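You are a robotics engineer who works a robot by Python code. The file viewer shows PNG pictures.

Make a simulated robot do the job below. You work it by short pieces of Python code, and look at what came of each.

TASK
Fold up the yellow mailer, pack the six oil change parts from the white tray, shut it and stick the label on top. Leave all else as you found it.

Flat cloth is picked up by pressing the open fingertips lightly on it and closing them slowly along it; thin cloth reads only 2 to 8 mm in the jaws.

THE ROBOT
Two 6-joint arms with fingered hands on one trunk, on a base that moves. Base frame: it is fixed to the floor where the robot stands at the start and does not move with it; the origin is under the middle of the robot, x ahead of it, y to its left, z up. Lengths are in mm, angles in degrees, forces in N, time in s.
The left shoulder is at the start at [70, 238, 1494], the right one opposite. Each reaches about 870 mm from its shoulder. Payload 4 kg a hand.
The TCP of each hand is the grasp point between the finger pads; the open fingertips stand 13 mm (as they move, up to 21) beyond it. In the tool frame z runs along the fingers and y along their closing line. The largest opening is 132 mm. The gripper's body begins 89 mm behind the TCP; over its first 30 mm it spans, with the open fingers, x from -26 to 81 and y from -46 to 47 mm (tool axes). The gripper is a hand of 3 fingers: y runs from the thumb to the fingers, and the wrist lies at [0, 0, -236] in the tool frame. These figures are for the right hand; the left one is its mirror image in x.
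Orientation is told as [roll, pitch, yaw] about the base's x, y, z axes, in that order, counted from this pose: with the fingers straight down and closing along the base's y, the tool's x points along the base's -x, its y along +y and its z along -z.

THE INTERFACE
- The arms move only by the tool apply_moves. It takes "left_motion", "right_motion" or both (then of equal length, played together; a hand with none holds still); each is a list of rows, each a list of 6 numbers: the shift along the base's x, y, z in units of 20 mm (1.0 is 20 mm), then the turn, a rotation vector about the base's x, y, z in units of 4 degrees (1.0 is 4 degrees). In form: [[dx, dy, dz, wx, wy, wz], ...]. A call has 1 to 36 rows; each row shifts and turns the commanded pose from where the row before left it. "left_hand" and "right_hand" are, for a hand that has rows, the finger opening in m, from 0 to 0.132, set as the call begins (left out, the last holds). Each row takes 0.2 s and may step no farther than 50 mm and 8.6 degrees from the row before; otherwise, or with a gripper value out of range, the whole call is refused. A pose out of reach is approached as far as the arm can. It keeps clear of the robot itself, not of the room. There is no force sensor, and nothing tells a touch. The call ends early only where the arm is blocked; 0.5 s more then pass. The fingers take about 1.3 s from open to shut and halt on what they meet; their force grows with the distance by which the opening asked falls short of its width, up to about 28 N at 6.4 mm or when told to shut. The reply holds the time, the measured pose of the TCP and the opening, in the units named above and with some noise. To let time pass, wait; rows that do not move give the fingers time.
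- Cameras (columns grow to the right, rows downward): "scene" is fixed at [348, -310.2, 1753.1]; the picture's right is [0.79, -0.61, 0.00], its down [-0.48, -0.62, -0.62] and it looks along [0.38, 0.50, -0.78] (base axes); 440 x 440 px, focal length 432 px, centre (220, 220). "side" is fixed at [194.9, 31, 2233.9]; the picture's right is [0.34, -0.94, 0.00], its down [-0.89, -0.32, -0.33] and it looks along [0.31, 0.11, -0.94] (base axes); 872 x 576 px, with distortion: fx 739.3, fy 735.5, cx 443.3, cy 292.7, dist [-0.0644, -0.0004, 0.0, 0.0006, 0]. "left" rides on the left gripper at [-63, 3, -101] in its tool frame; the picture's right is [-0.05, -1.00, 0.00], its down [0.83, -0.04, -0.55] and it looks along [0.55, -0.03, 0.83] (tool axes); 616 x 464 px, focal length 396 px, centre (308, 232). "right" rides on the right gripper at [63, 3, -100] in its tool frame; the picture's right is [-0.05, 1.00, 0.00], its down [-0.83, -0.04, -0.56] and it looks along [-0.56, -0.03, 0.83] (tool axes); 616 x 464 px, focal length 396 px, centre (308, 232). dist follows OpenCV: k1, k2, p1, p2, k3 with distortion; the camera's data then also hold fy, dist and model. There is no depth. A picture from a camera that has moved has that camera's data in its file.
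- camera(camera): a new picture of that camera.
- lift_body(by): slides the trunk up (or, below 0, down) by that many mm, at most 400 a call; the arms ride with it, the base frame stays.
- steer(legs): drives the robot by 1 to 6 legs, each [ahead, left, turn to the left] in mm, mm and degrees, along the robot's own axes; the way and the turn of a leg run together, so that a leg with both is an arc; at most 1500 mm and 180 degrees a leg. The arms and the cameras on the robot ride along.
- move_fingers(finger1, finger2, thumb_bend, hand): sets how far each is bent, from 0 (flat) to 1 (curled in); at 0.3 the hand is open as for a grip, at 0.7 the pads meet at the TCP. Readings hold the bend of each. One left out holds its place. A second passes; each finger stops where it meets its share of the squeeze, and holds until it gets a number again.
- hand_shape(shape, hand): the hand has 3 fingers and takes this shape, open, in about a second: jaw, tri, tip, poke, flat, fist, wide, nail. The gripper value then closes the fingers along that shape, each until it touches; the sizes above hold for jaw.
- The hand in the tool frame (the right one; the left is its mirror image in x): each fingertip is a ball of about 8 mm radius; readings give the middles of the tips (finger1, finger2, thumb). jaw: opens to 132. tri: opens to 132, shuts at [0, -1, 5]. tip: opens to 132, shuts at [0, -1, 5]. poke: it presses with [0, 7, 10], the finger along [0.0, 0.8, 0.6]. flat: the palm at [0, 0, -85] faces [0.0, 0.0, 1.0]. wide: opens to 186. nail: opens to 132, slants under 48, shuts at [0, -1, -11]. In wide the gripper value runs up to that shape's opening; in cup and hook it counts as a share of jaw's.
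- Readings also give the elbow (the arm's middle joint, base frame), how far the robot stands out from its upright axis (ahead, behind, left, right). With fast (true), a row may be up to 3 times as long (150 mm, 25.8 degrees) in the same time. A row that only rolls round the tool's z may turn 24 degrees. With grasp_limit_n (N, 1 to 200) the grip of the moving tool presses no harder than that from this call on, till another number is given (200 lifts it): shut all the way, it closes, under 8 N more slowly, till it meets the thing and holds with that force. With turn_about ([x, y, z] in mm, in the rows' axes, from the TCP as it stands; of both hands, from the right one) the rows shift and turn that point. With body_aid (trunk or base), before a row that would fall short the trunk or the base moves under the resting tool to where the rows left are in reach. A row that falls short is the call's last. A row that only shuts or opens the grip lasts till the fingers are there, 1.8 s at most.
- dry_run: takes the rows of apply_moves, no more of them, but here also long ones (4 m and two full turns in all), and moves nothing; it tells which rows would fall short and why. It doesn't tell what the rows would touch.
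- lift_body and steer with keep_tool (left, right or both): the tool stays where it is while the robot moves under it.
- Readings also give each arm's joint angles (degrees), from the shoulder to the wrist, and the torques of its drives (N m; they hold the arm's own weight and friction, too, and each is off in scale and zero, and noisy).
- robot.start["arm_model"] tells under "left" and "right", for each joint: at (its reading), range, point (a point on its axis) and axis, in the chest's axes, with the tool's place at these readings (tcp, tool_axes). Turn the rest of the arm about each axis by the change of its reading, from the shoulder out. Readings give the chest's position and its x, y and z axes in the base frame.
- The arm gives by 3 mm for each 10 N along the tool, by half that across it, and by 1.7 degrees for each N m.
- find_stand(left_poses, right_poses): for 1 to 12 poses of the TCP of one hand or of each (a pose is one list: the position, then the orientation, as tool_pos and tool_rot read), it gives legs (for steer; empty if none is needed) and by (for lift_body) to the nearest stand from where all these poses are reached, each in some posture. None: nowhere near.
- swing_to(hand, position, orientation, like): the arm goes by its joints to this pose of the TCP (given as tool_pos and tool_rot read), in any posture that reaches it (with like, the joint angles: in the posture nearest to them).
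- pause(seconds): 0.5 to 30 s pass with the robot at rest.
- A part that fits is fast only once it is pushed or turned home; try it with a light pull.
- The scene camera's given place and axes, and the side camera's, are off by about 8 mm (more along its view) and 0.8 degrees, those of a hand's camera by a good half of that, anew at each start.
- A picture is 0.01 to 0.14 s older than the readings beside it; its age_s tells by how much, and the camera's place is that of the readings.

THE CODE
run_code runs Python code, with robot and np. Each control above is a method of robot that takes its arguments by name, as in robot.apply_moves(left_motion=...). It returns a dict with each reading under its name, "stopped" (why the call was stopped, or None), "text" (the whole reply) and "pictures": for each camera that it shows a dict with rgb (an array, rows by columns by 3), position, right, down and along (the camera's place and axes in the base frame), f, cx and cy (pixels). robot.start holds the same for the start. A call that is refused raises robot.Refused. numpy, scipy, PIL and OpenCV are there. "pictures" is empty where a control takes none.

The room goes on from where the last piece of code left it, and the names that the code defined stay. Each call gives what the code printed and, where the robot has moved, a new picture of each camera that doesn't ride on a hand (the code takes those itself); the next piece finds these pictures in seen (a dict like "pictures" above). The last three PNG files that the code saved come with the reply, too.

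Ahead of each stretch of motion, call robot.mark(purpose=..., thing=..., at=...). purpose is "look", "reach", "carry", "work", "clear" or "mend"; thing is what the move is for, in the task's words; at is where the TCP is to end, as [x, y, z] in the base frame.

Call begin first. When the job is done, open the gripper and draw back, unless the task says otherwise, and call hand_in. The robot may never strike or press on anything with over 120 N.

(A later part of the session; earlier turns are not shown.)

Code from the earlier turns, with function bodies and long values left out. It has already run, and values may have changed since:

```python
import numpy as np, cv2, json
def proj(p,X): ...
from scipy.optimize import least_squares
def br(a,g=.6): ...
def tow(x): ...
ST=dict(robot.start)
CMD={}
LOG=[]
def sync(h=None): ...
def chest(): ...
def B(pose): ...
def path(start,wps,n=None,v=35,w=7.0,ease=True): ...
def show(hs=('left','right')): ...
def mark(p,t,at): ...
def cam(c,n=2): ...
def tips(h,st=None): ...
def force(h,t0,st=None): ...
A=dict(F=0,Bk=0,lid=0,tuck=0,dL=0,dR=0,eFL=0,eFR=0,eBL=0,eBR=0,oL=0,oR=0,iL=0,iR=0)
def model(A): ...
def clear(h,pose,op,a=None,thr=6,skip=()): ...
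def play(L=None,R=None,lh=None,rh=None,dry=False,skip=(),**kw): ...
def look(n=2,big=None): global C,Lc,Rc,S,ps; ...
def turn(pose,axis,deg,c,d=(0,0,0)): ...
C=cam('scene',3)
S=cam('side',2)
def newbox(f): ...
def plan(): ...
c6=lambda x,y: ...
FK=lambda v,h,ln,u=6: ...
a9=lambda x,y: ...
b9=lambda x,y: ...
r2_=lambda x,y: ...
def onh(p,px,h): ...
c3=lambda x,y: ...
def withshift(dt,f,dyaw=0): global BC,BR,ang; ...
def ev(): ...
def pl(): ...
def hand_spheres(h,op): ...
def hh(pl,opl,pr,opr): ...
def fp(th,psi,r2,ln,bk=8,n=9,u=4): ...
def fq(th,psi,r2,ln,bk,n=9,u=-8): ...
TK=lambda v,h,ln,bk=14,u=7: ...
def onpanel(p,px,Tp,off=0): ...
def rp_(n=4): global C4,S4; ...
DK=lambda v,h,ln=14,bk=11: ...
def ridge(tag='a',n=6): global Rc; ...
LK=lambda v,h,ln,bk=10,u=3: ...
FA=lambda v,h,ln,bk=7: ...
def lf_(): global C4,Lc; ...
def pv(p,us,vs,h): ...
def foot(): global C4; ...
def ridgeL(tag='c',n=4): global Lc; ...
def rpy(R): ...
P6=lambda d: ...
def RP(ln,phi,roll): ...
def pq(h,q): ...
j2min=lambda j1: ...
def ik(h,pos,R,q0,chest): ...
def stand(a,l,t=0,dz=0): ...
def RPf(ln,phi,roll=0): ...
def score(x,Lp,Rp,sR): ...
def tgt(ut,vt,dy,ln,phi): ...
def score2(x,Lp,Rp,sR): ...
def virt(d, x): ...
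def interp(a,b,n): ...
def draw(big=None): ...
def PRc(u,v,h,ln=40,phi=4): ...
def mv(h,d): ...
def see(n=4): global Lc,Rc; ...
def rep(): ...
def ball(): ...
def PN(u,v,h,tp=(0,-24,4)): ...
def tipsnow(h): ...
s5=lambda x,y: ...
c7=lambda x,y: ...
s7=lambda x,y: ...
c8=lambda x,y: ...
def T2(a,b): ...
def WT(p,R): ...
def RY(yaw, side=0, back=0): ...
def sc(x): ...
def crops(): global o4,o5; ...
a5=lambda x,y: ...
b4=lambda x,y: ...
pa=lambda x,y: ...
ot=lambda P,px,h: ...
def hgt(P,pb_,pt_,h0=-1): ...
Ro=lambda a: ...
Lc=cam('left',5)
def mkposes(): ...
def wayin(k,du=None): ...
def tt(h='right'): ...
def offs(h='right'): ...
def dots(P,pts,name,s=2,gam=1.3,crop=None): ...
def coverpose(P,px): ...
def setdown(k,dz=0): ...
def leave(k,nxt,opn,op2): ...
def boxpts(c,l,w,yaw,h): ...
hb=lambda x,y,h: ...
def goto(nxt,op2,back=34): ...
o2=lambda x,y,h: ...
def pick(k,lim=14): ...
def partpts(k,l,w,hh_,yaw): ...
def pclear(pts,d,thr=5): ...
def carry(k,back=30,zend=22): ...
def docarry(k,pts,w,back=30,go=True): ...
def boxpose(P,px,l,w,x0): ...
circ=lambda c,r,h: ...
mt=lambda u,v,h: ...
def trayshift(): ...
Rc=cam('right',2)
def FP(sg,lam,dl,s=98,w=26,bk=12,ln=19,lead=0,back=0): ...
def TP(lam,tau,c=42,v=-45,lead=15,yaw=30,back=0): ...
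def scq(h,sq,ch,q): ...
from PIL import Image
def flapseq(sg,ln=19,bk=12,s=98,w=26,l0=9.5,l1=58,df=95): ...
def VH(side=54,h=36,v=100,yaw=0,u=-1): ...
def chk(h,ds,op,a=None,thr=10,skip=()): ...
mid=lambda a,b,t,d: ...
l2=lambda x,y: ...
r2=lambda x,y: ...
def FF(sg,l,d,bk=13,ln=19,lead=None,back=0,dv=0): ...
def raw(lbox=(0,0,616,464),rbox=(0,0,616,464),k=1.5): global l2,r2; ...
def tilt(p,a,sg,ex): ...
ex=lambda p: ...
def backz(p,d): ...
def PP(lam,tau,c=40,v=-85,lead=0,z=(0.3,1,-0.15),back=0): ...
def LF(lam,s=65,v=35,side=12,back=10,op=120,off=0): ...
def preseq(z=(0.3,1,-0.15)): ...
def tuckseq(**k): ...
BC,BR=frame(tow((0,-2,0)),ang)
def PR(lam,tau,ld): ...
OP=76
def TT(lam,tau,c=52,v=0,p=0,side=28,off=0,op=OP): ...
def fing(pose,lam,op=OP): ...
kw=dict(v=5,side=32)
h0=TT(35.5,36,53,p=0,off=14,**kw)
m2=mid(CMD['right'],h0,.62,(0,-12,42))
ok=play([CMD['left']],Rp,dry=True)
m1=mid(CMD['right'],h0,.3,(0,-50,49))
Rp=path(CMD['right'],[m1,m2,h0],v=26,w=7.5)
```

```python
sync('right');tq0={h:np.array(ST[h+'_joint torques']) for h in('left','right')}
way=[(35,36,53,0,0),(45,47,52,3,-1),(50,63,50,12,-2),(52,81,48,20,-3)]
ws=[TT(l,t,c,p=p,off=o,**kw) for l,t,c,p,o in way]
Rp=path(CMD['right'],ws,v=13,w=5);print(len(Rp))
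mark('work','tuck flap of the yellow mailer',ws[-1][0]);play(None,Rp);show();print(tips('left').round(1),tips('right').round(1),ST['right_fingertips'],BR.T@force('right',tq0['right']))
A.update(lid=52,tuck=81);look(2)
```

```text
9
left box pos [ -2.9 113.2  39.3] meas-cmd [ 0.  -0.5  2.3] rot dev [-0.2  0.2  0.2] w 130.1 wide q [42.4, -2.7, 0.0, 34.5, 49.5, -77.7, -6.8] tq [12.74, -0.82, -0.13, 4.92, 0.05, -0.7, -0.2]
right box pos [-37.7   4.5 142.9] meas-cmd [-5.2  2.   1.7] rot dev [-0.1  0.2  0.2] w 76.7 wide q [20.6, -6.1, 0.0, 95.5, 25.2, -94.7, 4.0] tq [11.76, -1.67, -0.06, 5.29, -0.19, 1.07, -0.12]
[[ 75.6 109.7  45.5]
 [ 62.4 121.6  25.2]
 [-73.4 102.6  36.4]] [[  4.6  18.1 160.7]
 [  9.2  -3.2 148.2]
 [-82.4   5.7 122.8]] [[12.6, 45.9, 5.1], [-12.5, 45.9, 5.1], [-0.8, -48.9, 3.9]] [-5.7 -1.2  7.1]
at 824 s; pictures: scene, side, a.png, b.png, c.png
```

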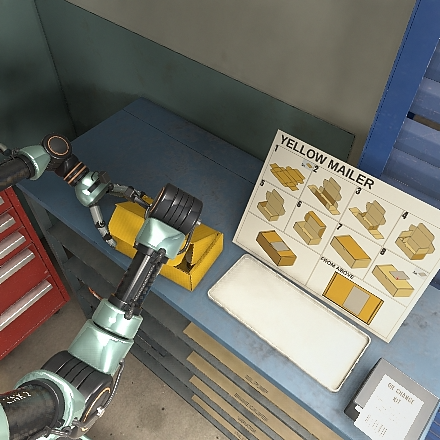

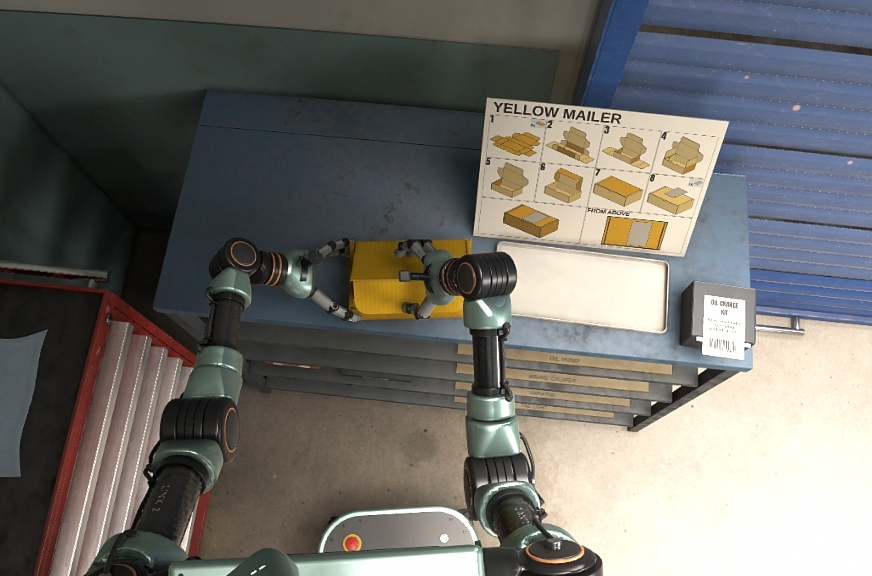

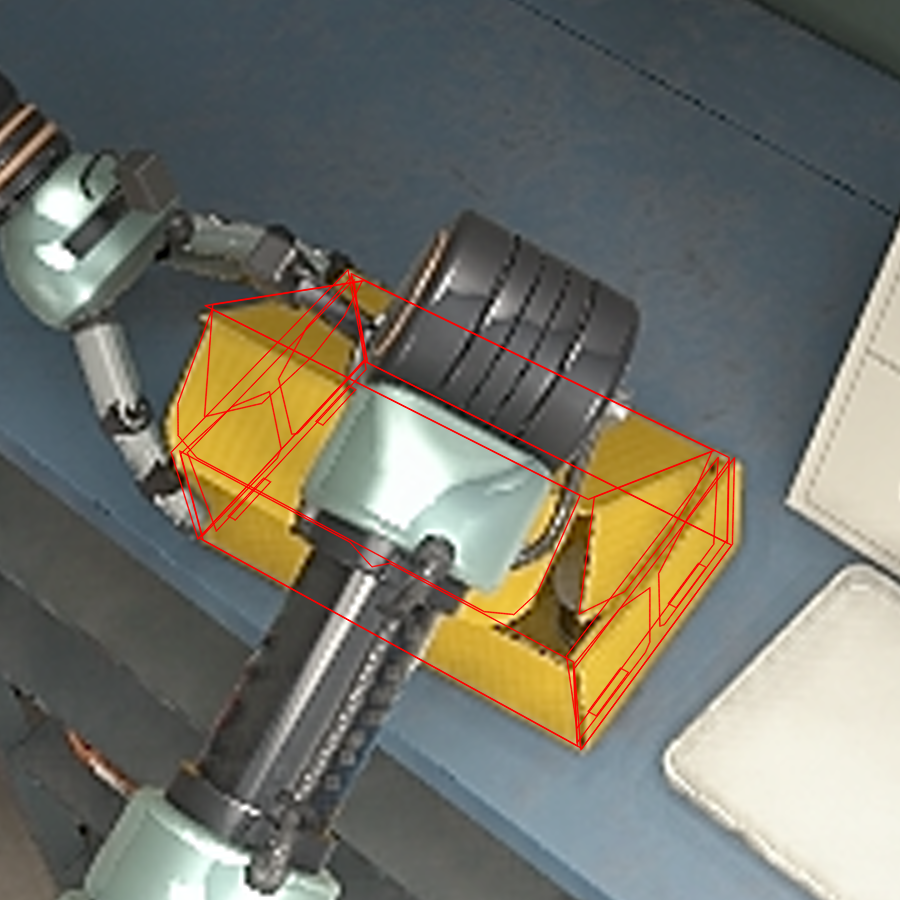

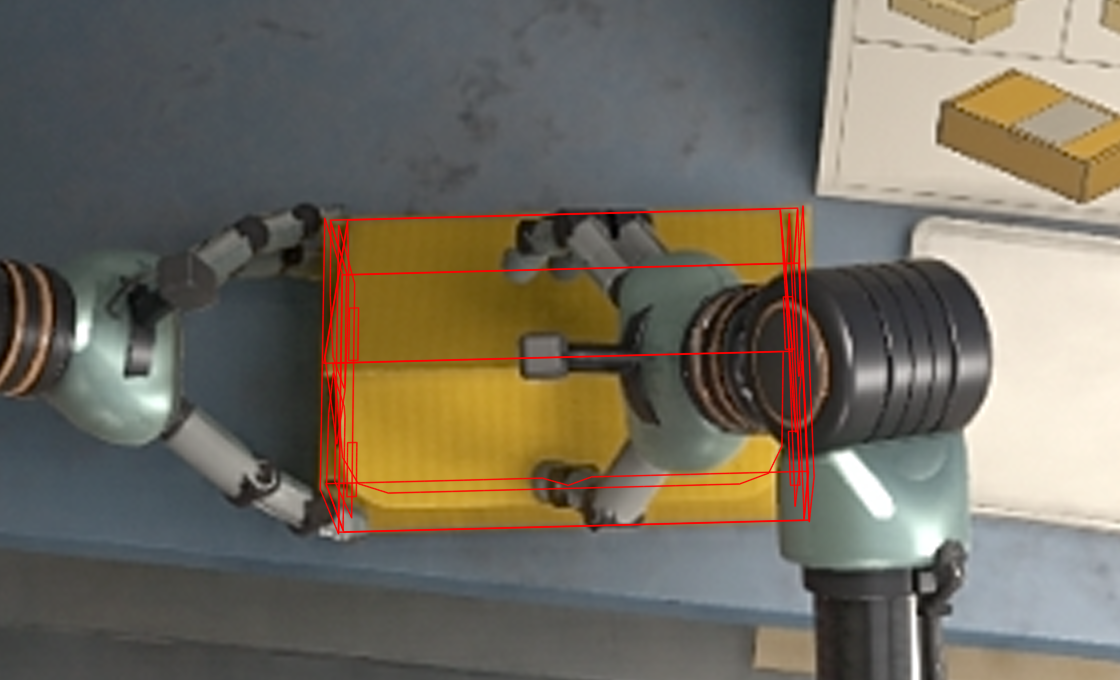

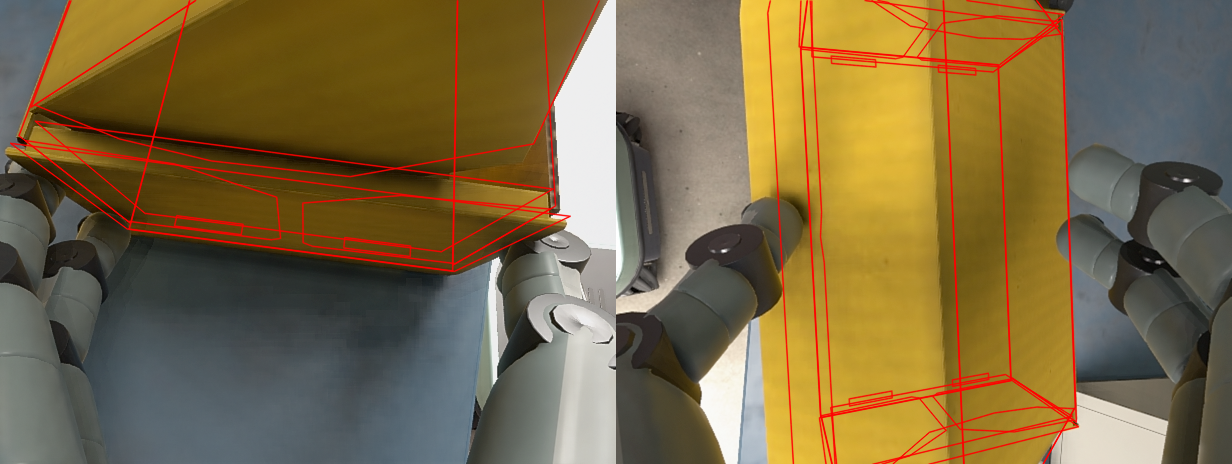

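```python
def lt(Rcre=None,Rtip=None,Sc=None,St=None,Cc=None,Ct=None,use_thumb=True):
    crops()
    def ld(P,M,u,px,t=-2):
        a,b=proj(P,tow(np.array([(M@[u,v,t,1])[:3] for v in(-30,30)])));d=(b-a)/np.linalg.norm(b-a);return float(d[0]*(px[1]-a[1])-d[1]*(px[0]-a[0]))
    th=tips('right')[2]
    def f(x):
        T=model({**A,'lid':x[0],'tuck':x[1]})[1];r=[]
        if Rcre:r.append(ld(Rc,T['lid'],264.5,Rcre)/3)
        if Rtip:r.append(ld(Rc,T['tuck'],328,Rtip)/3)
        if Sc:r.append(ld(S,T['lid'],264.5,b4(*Sc)))
        if St:r.append(ld(S,T['tuck'],328,b4(*St)))
        if Cc:r.append(ld(C,T['lid'],264.5,a5(*Cc)))
        if Ct:r.append(ld(C,T['tuck'],328,a5(*Ct)))
        if use_thumb:r.append(((th-T['tuck'][:3,3])@T['tuck'][:3,2]+10.5)/2)
        return r
    o=least_squares(f,[A['lid'],A['tuck']]);A.update(lid=o.x[0],tuck=o.x[1]);M,T=model(A)
    print('lid,tuck',o.x.round(1),'res',np.round(o.fun,1),'thumb c,n',((th-T['tuck'][:3,3])@T['tuck'][:3,:3]-[264.5,0,0]).round(1),'tip',M['tuck'][3].round(1))
lt(Rcre=(322,232),Rtip=(128,100),Sc=(340,374),St=(420,506),Cc=(205,316));draw()
```

```text
lid,tuck [55.  73.1] res [-0.3 -0.1 -0.5  1.2  0.1 -0.3] thumb c,n [ 46.9   5.7 -11.2] tip [-88.6 -78.  103.8]
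at 824 s; pictures: a.png, b.png, c.png
```

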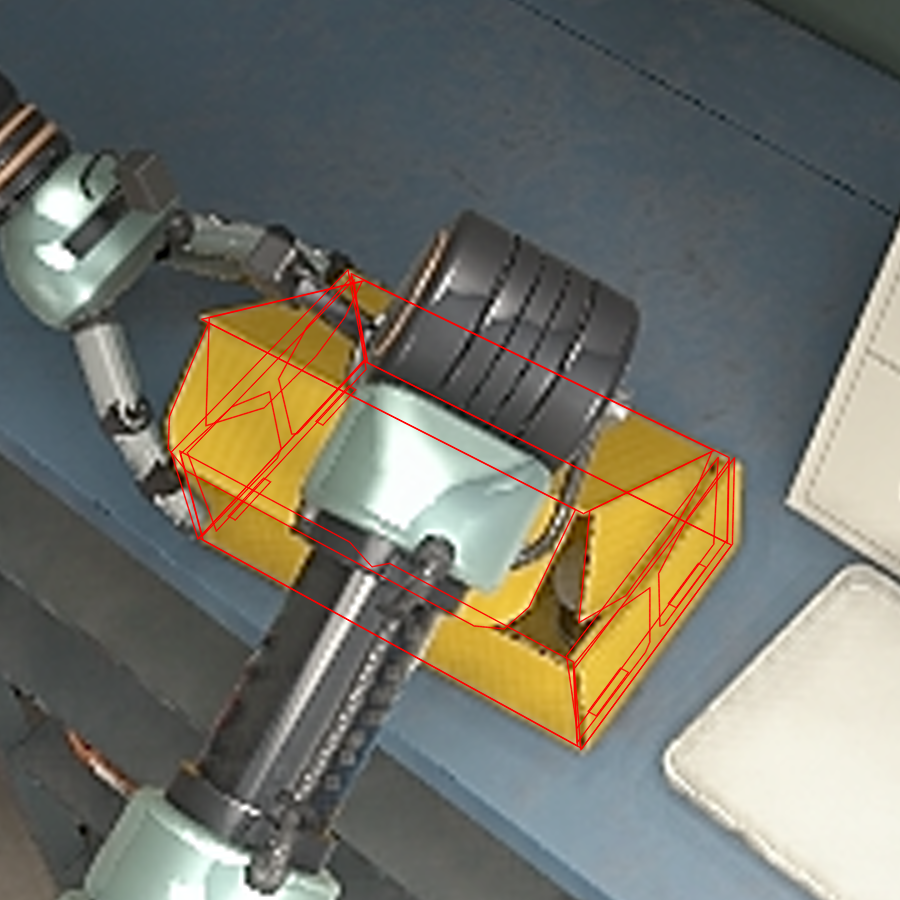

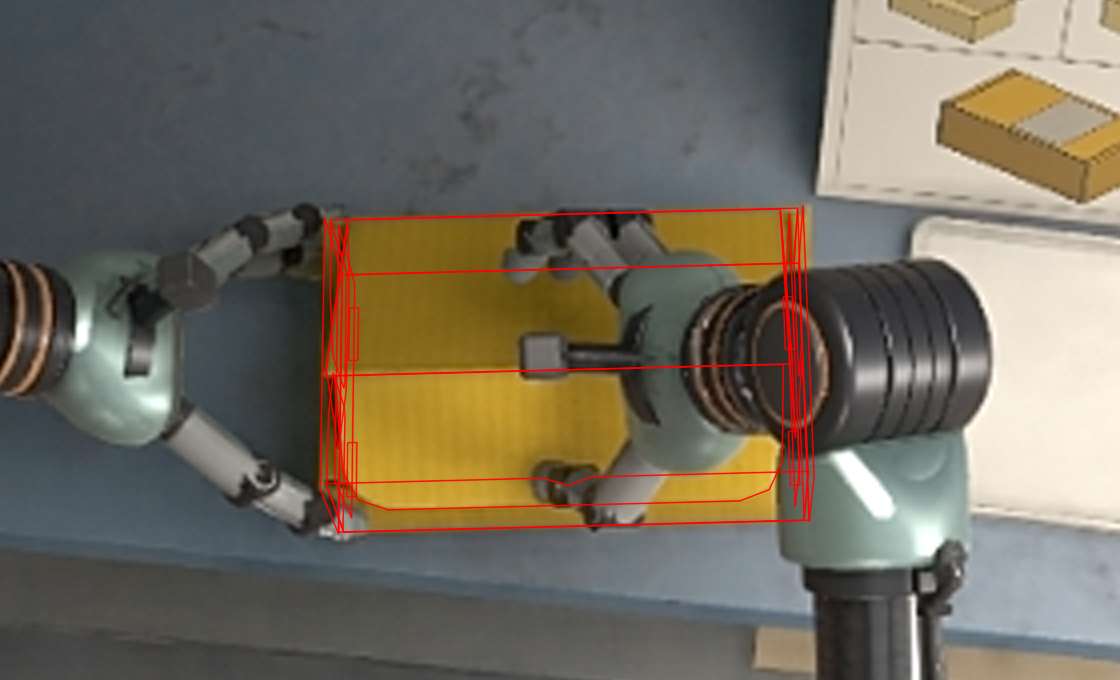

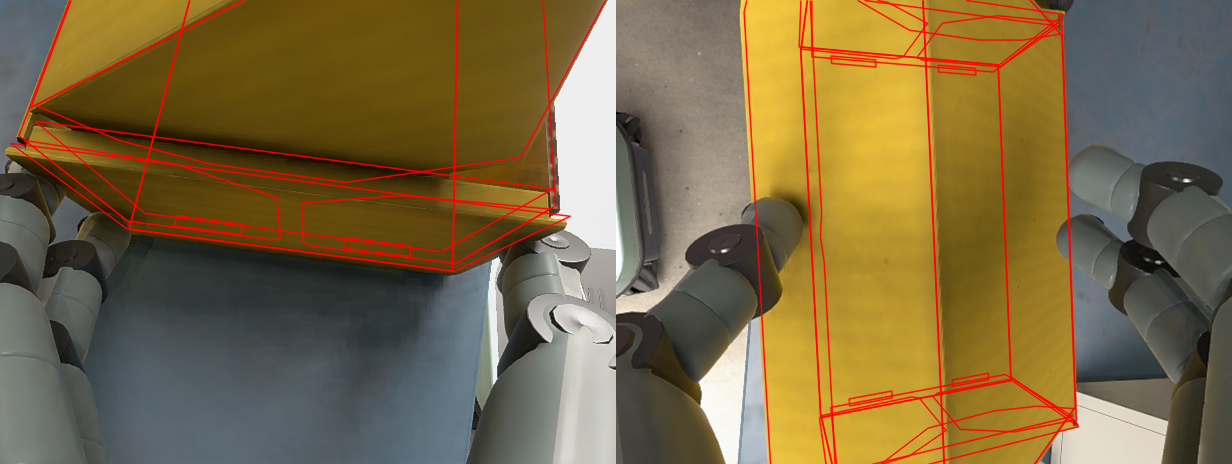

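```python
def ball(pose,op=OP):
    pb,Rb=B(pose);return pb+Rb@[0,-(op/2+9),4.7]
def TC_(l,t,c,p):
    q=TT(l,t,c,p=p,**kw);return q[0]+BR@boff,q[1]
boff=ball(CMD['right'])-tips('right')[2];boff[1]=0;print(boff)
ws=[TC_(55,85,45.5,22),TC_(55,98,43.5,22),TC_(55.5,110,41.5,20)]
Rp=path(CMD['right'],ws,v=9,w=5);print(len(Rp),fing(ws[-1],55.5))
play(None,Rp);show();print(tips('left').round(1),tips('right').round(1),ST['right_fingertips'],BR.T@force('right',tq0['right']))
A.update(lid=55.5,tuck=110);look(2)
```

```text
[ 7.2  0.  -1.4]
5 [[69.3 29.6]
 [59.  22.2]]
left box pos [ -3.5 112.6  38.6] meas-cmd [-0.5 -1.   1.6] rot dev [-0.1  0.2  0.2] w 130.1 wide q [42.4, -2.7, 0.0, 34.6, 49.5, -77.7, -6.7] tq [12.71, -0.87, -0.11, 4.8, 0.11, -0.83, -0.25]
right box pos [-13.8   3.7 122.5] meas-cmd [-3.3  1.1 -0.5] rot dev [0.1 0.4 0.1] w 74.9 wide q [23.6, -5.2, 0.0, 87.5, 26.2, -90.1, 2.4] tq [12.97, -1.62, -0.1, 5.73, -0.04, 1.32, -0.09]
[[ 75.1 109.1  44.7]
 [ 61.9 120.9  24.4]
 [-73.9 102.1  35.8]] [[ 28.7  17.1 140.2]
 [ 33.2  -4.2 127.6]
 [-56.4   5.8 104.4]] [[12.6, 45.9, 5.1], [-12.5, 45.9, 5.1], [0.4, -46.2, 3.5]] [-6.3 -0.7  5.7]
at 825 s; pictures: scene, side, a.png, b.png, c.png
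```

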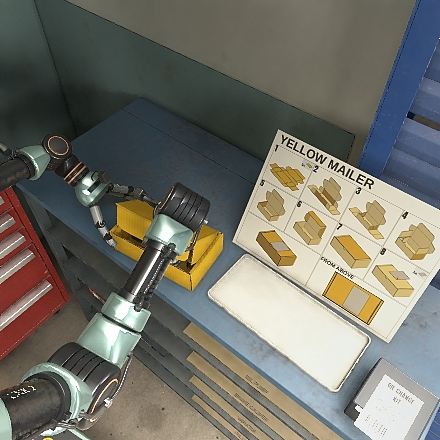

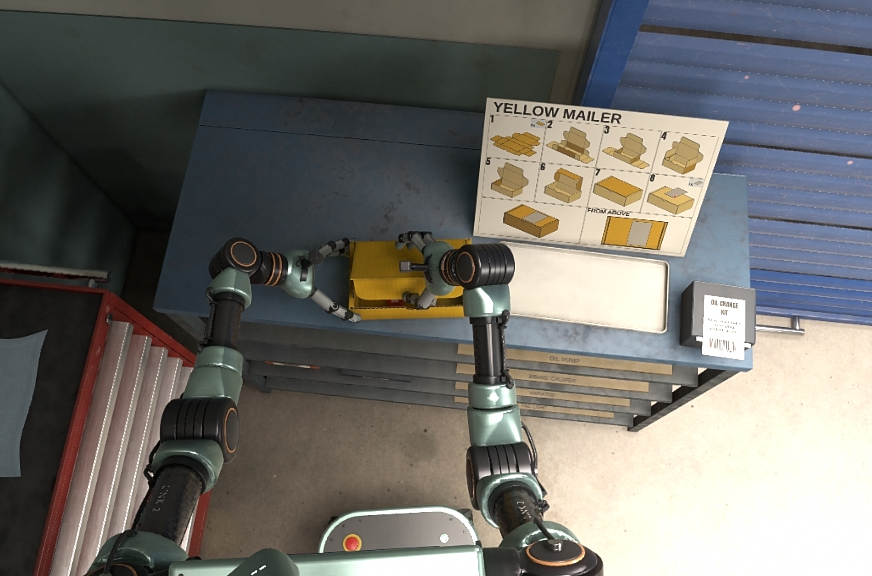

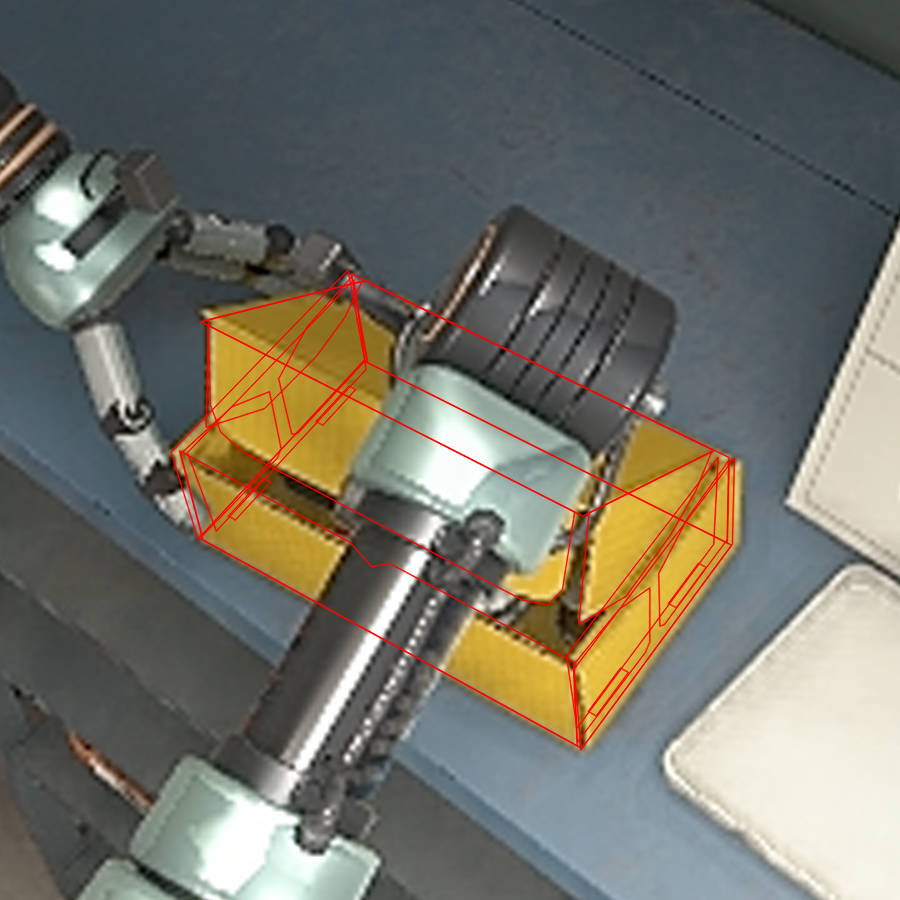

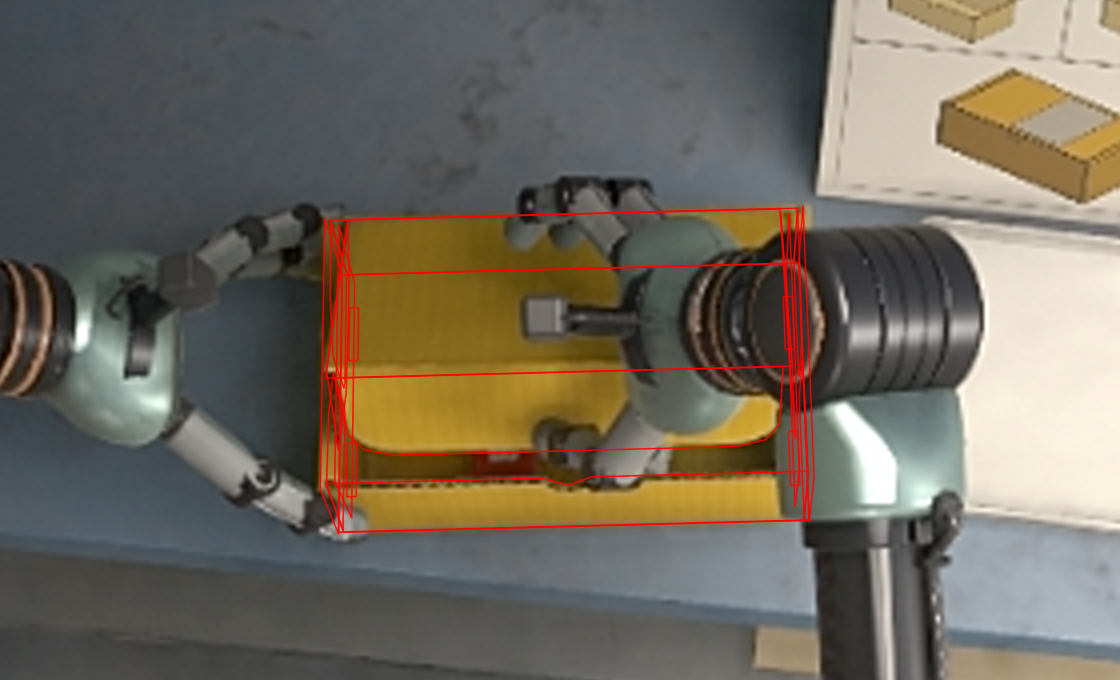

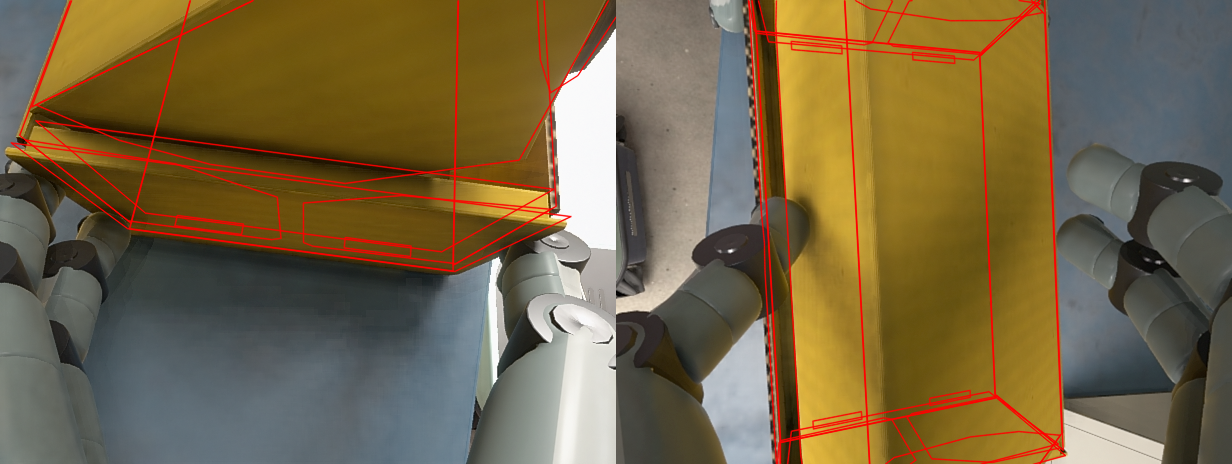

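```python
lt(Rcre=(872-616,232),Rtip=(781-616,100),Sc=(340,369),St=(420,451),Cc=(203,311))
boff=ball(CMD['right'])-tips('right')[2];boff[1]=0;print(boff)
for l,t,c,pp in[(58,111,40,16),(62,108,40,12),(65,106,40,13),(67.5,104.5,40,15),(67.5,104.5,40,13)]:
    q=TT(l,t,c,p=pp,**kw);print(l,t,pp,ball(q).round(1),fing(q,l).tolist(),clear('right',q,OP,{'lid':l,'tuck':t},thr=6),model({**A,'lid':l,'tuck':t})[0]['tuck'][3].round(1))
```

```text
lid,tuck [ 54.2 112.3] res [-0.  -0.3 -0.   0.1  0.1  0.8] thumb c,n [43.1  5.8 -8.8] tip [-52.5 -78.   82.5]
[ 3.1  0.  -1.2]
58 111 16 [-60.9   5.  100.1] [[67.1, 22.1], [57.7, 13.6]] ['tuck:Ttip 0'] [-54.6 -78.   75. ]
62 108 12 [-64.7   5.   92. ] [[59.6, 13.2], [51.5, 3.5]] ['lid:Btip 3', 'tuck:Ttip 0'] [-58. -78.  67.]
65 106 13 [-67.1   5.   85.7] [[58.9, 10.8], [51.0, 0.8]] ['lid:Btip 1', 'tuck:Ttip -0'] [-59.9 -78.   60.8]
67.5 104.5 15 [-68.7   5.   80.3] [[59.4, 10.2], [51.7, 0.1]] ['F:Ttip 3', 'lid:Btip 0', 'tuck:Ttip -0'] [-61.  -78.   55.5]
67.5 104.5 13 [-68.7   5.   80.3] [[57.3, 7.7], [49.9, -2.7]] ['F:Ttip 3', 'lid:Btip -3', 'tuck:Ttip 0'] [-61.  -78.   55.5]
at 825 s; pictures: none, as the robot has not moved
```

```python
ws=[TC_(58,110.5,42.5,16),TC_(62,108,42.5,13),TC_(65,106,42.5,13),TC_(67,105,42.5,14)]
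print([fing(w,l).tolist() for w,l in zip(ws,(58,62,65,67))])
Rp=path(CMD['right'],ws,v=8,w=4);print(len(Rp))
mark('work','lid of the yellow mailer',ws[-1][0]);play(None,Rp);show();print(tips('left').round(1),tips('right').round(1),ST['right_fingertips'],BR.T@force('right',tq0['right']))
A.update(lid=67,tuck=105);look(2)
```

```text
[[[63.3, 20.3], [53.8, 11.8]], [[56.7, 12.4], [48.3, 2.8]], [[54.8, 8.6], [47.0, -1.4]], [[54.5, 7.2], [46.9, -2.9]]]
5
left box pos [ -3.7 112.6  38.5] meas-cmd [-0.7 -1.   1.5] rot dev [-0.1  0.2  0.3] w 129.8 wide q [42.5, -2.7, 0.0, 34.4, 49.5, -77.6, -6.8] tq [13.03, -0.74, -0.12, 4.64, 0.0, -0.93, -0.25]
right box pos [-22.7   3.5  97.6] meas-cmd [-1.9  1.   4.8] rot dev [-0.1 -0.5  0.2] w 77.4 wide q [24.2, -4.9, 0.0, 82.6, 26.6, -90.7, 3.1] tq [10.07, -0.88, -0.26, 3.22, -0.52, 0.22, 0.08]
[[ 74.8 109.2  44.6]
 [ 61.7 121.   24.3]
 [-74.1 102.   35.7]] [[ 21.   17.1 111.4]
 [ 28.2  -3.9 100.1]
 [-68.7   4.7  82.2]] [[12.6, 45.9, 5.1], [-12.0, 49.9, 4.8], [-0.6, -48.3, 3.6]] [-2.5 -1.3  9.9]
at 827 s; pictures: scene, side, a.png, b.png, c.png
```

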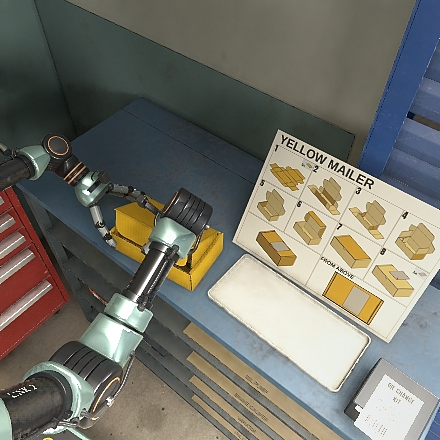

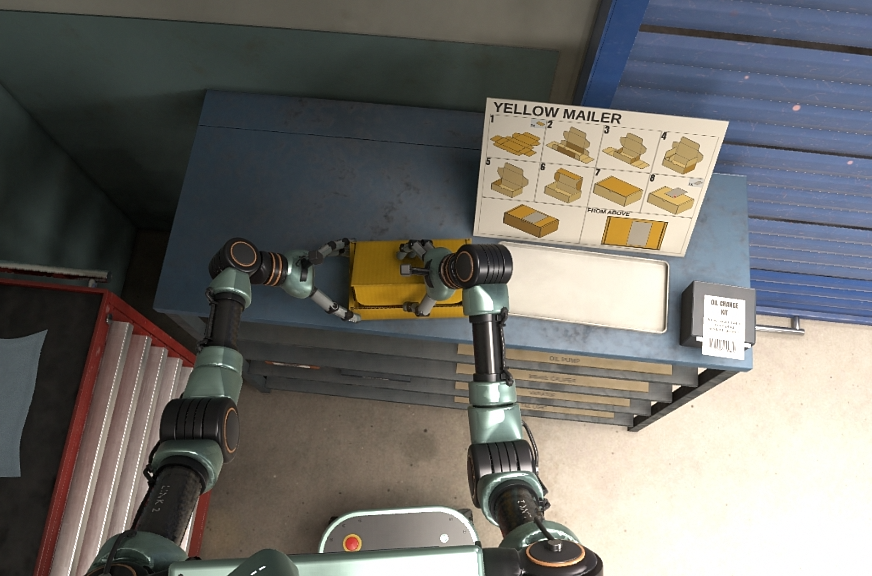

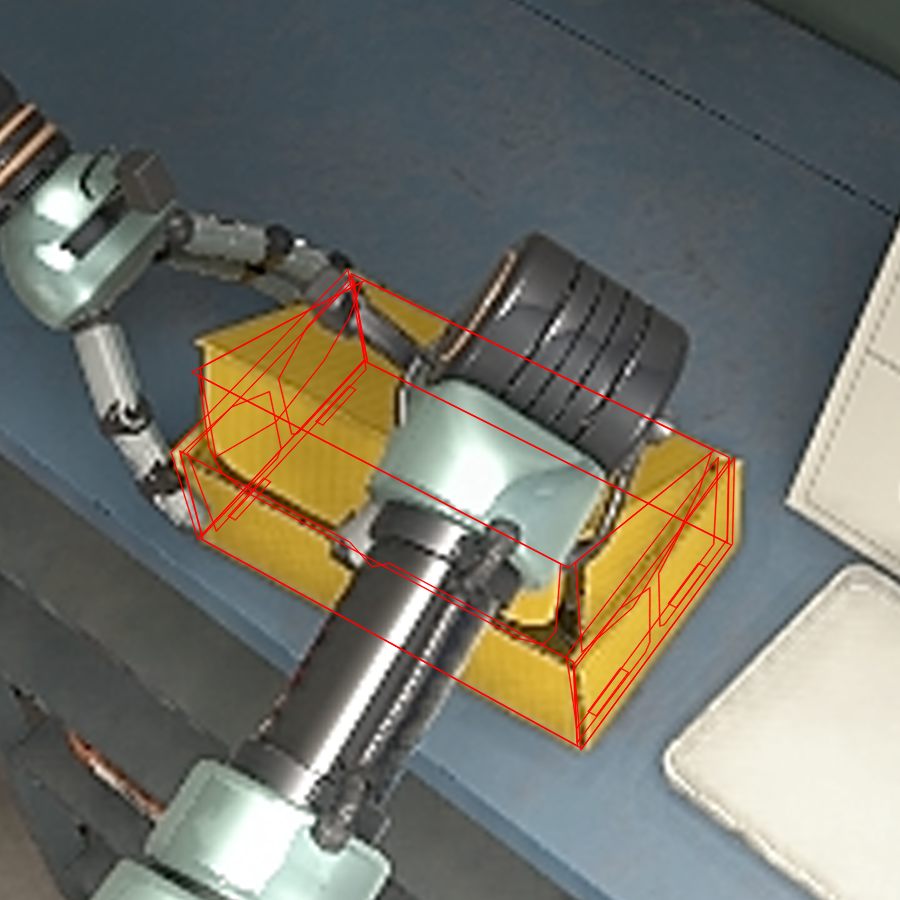

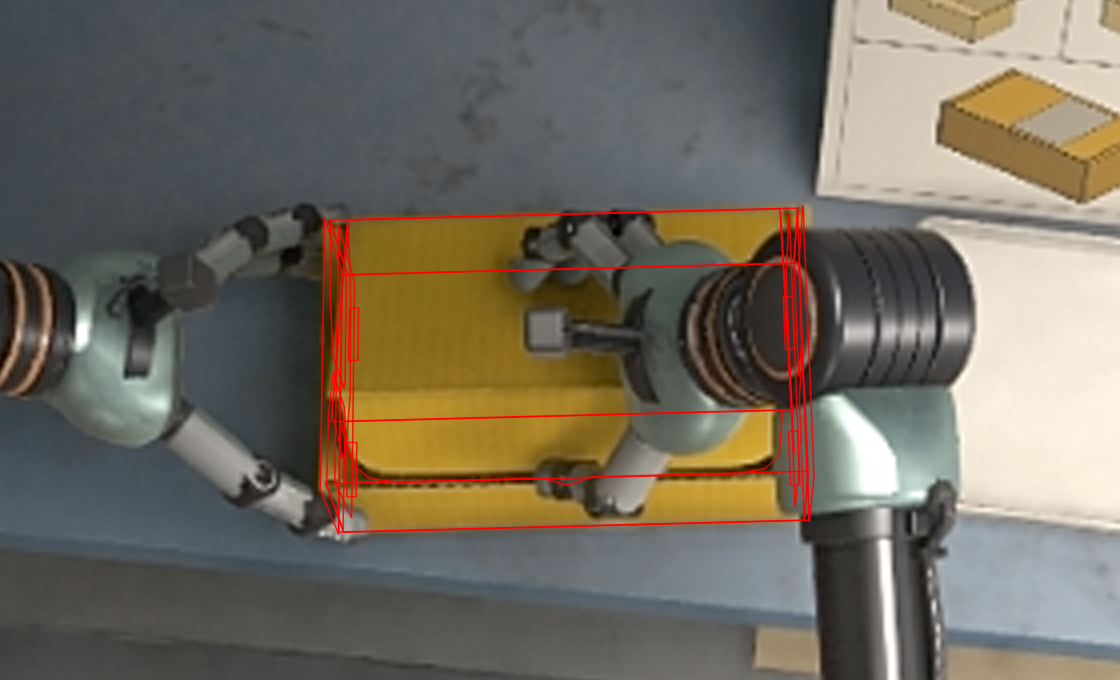

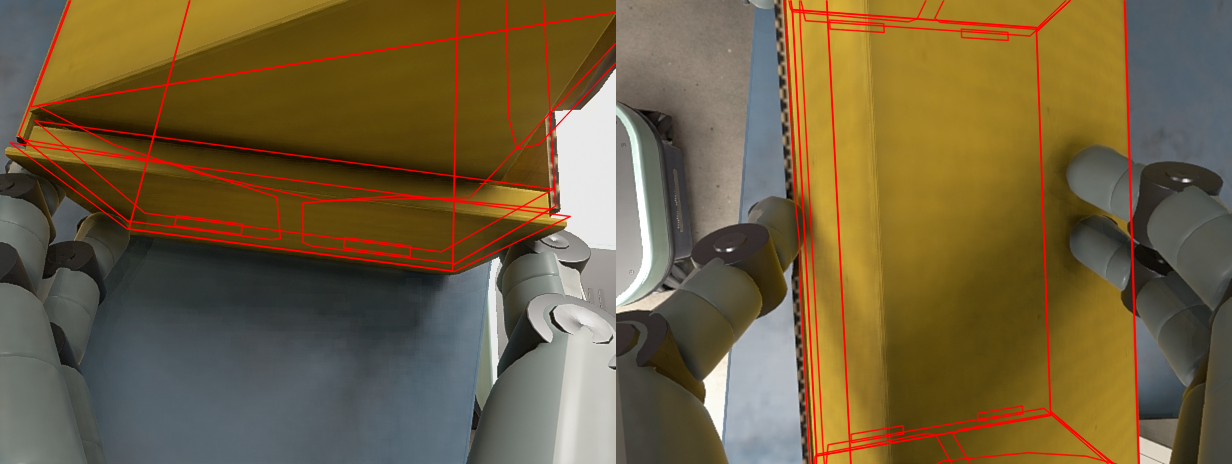

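```python
lt(Rcre=(874-616,232),Sc=(340,396),St=(420,472),Cc=(197,341));draw()
rz=lambda im,k:cv2.resize(im,None,fx=k,fy=k,interpolation=cv2.INTER_CUBIC)
Cq=cam('scene',6);x,y=o5
Image.fromarray(np.hstack([rz(Cq['rgb'][y+80:y+155,x+90:x+160],10),rz(Cq['rgb'][y+50:y+125,x+20:x+90],10)])).save('a.png')
Image.fromarray(np.hstack([br(rz(Lc['rgb'][0:300,400:616],3)) if False else rz(Lc['rgb'][0:300,400:616],3),rz(Rc['rgb'][0:300,120:320],3)])).save('c.png')
for st in LOG[-4:]:print(st.get('time_s'),st.get('right_joint torques'))
```

```text
lid,tuck [ 61.2 106.8] res [-0.5  0.3  0.6  0.5 -0.7] thumb c,n [ 52.5   4.7 -11.9] tip [-59.3 -78.   69. ]
821.5 [15.65, -1.33, -0.1, 5.35, 0.24, 0.28, -0.04]
823.8 [11.76, -1.67, -0.06, 5.29, -0.19, 1.07, -0.12]
825.2 [12.97, -1.62, -0.1, 5.73, -0.04, 1.32, -0.09]
826.7 [10.07, -0.88, -0.26, 3.22, -0.52, 0.22, 0.08]
at 827 s; pictures: b.png, a.png, c.png
```

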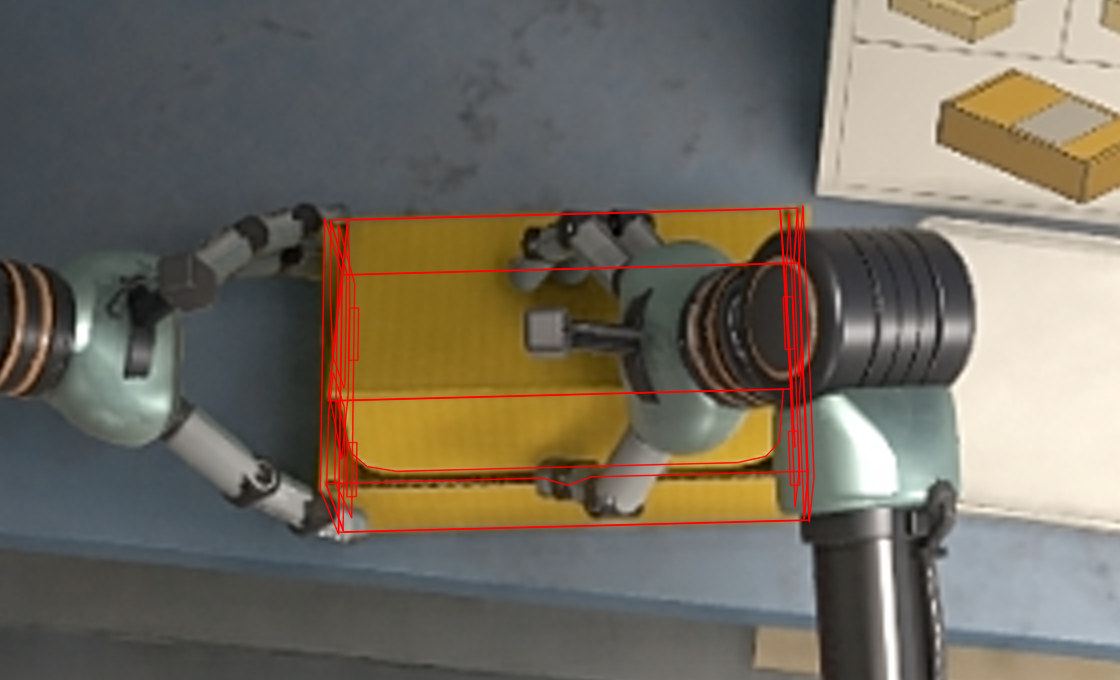

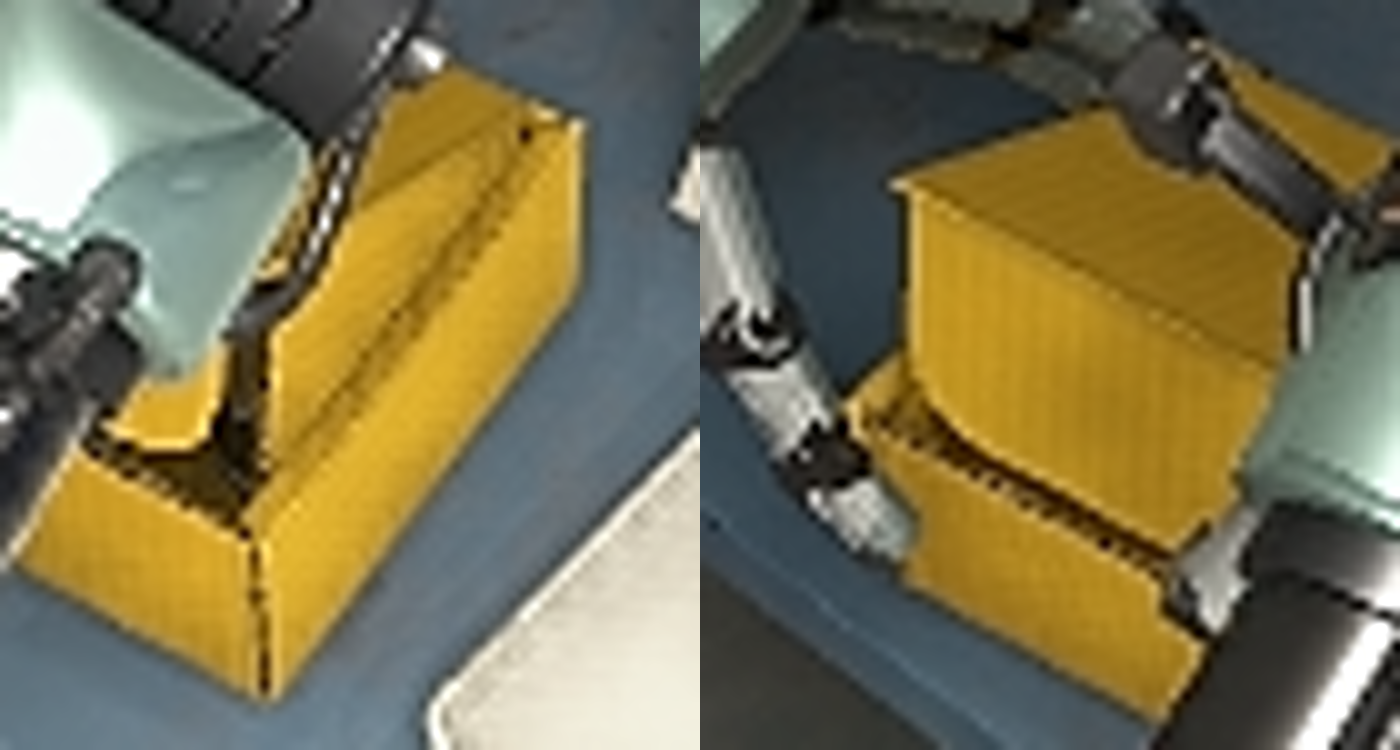

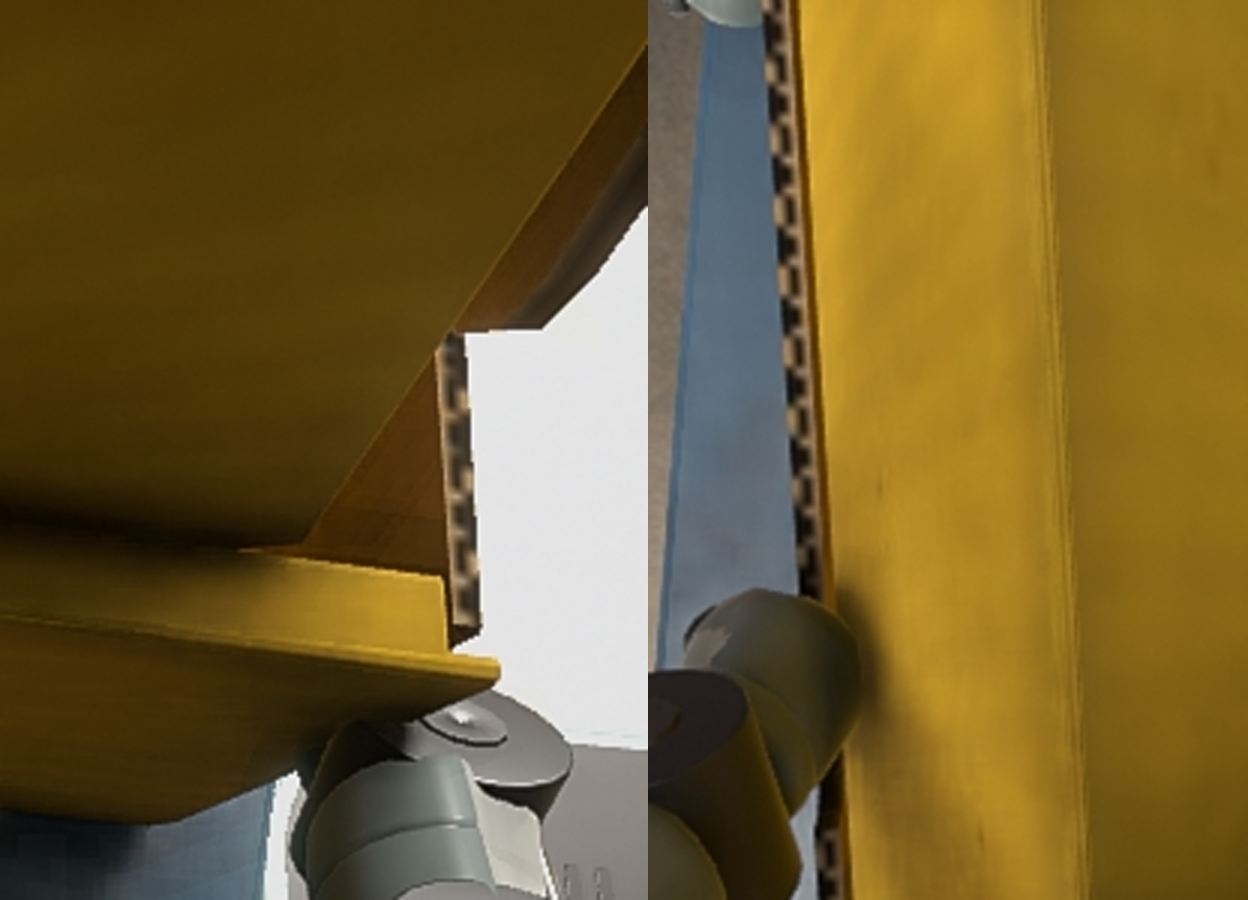

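```python
tq1=np.array(ST['right_joint torques']);tb=tips('right')[2]
w=turn(CMD['right'],(0,1,0),6,tb,(-0.5,-2,-4))
play(None,path(CMD['right'],[w],v=5,w=2.2));show(('right',));print(tips('right').round(1),ST['right_fingertips'],BR.T@force('right',tq1));look(2)
```

```text
right box pos [-21.    2.3  93. ] meas-cmd [-0.5  1.8  9.3] rot dev [-0.  -2.4  0.2] w 77.3 wide q [27.4, -4.3, 0.0, 77.7, 27.7, -92.4, 4.6] tq [5.54, 1.55, -0.1, -0.02, -1.69, -0.37, 0.44]
[[ 18.9  15.9 102.7]
 [ 33.   -5.5  92.8]
 [-67.9   3.5  81. ]] [[12.6, 41.0, 5.2], [-12.0, 53.0, 4.2], [-0.6, -48.3, 3.6]] [1.2 1.3 8.1]
at 828 s; pictures: scene, side, a.png, b.png, c.png
```

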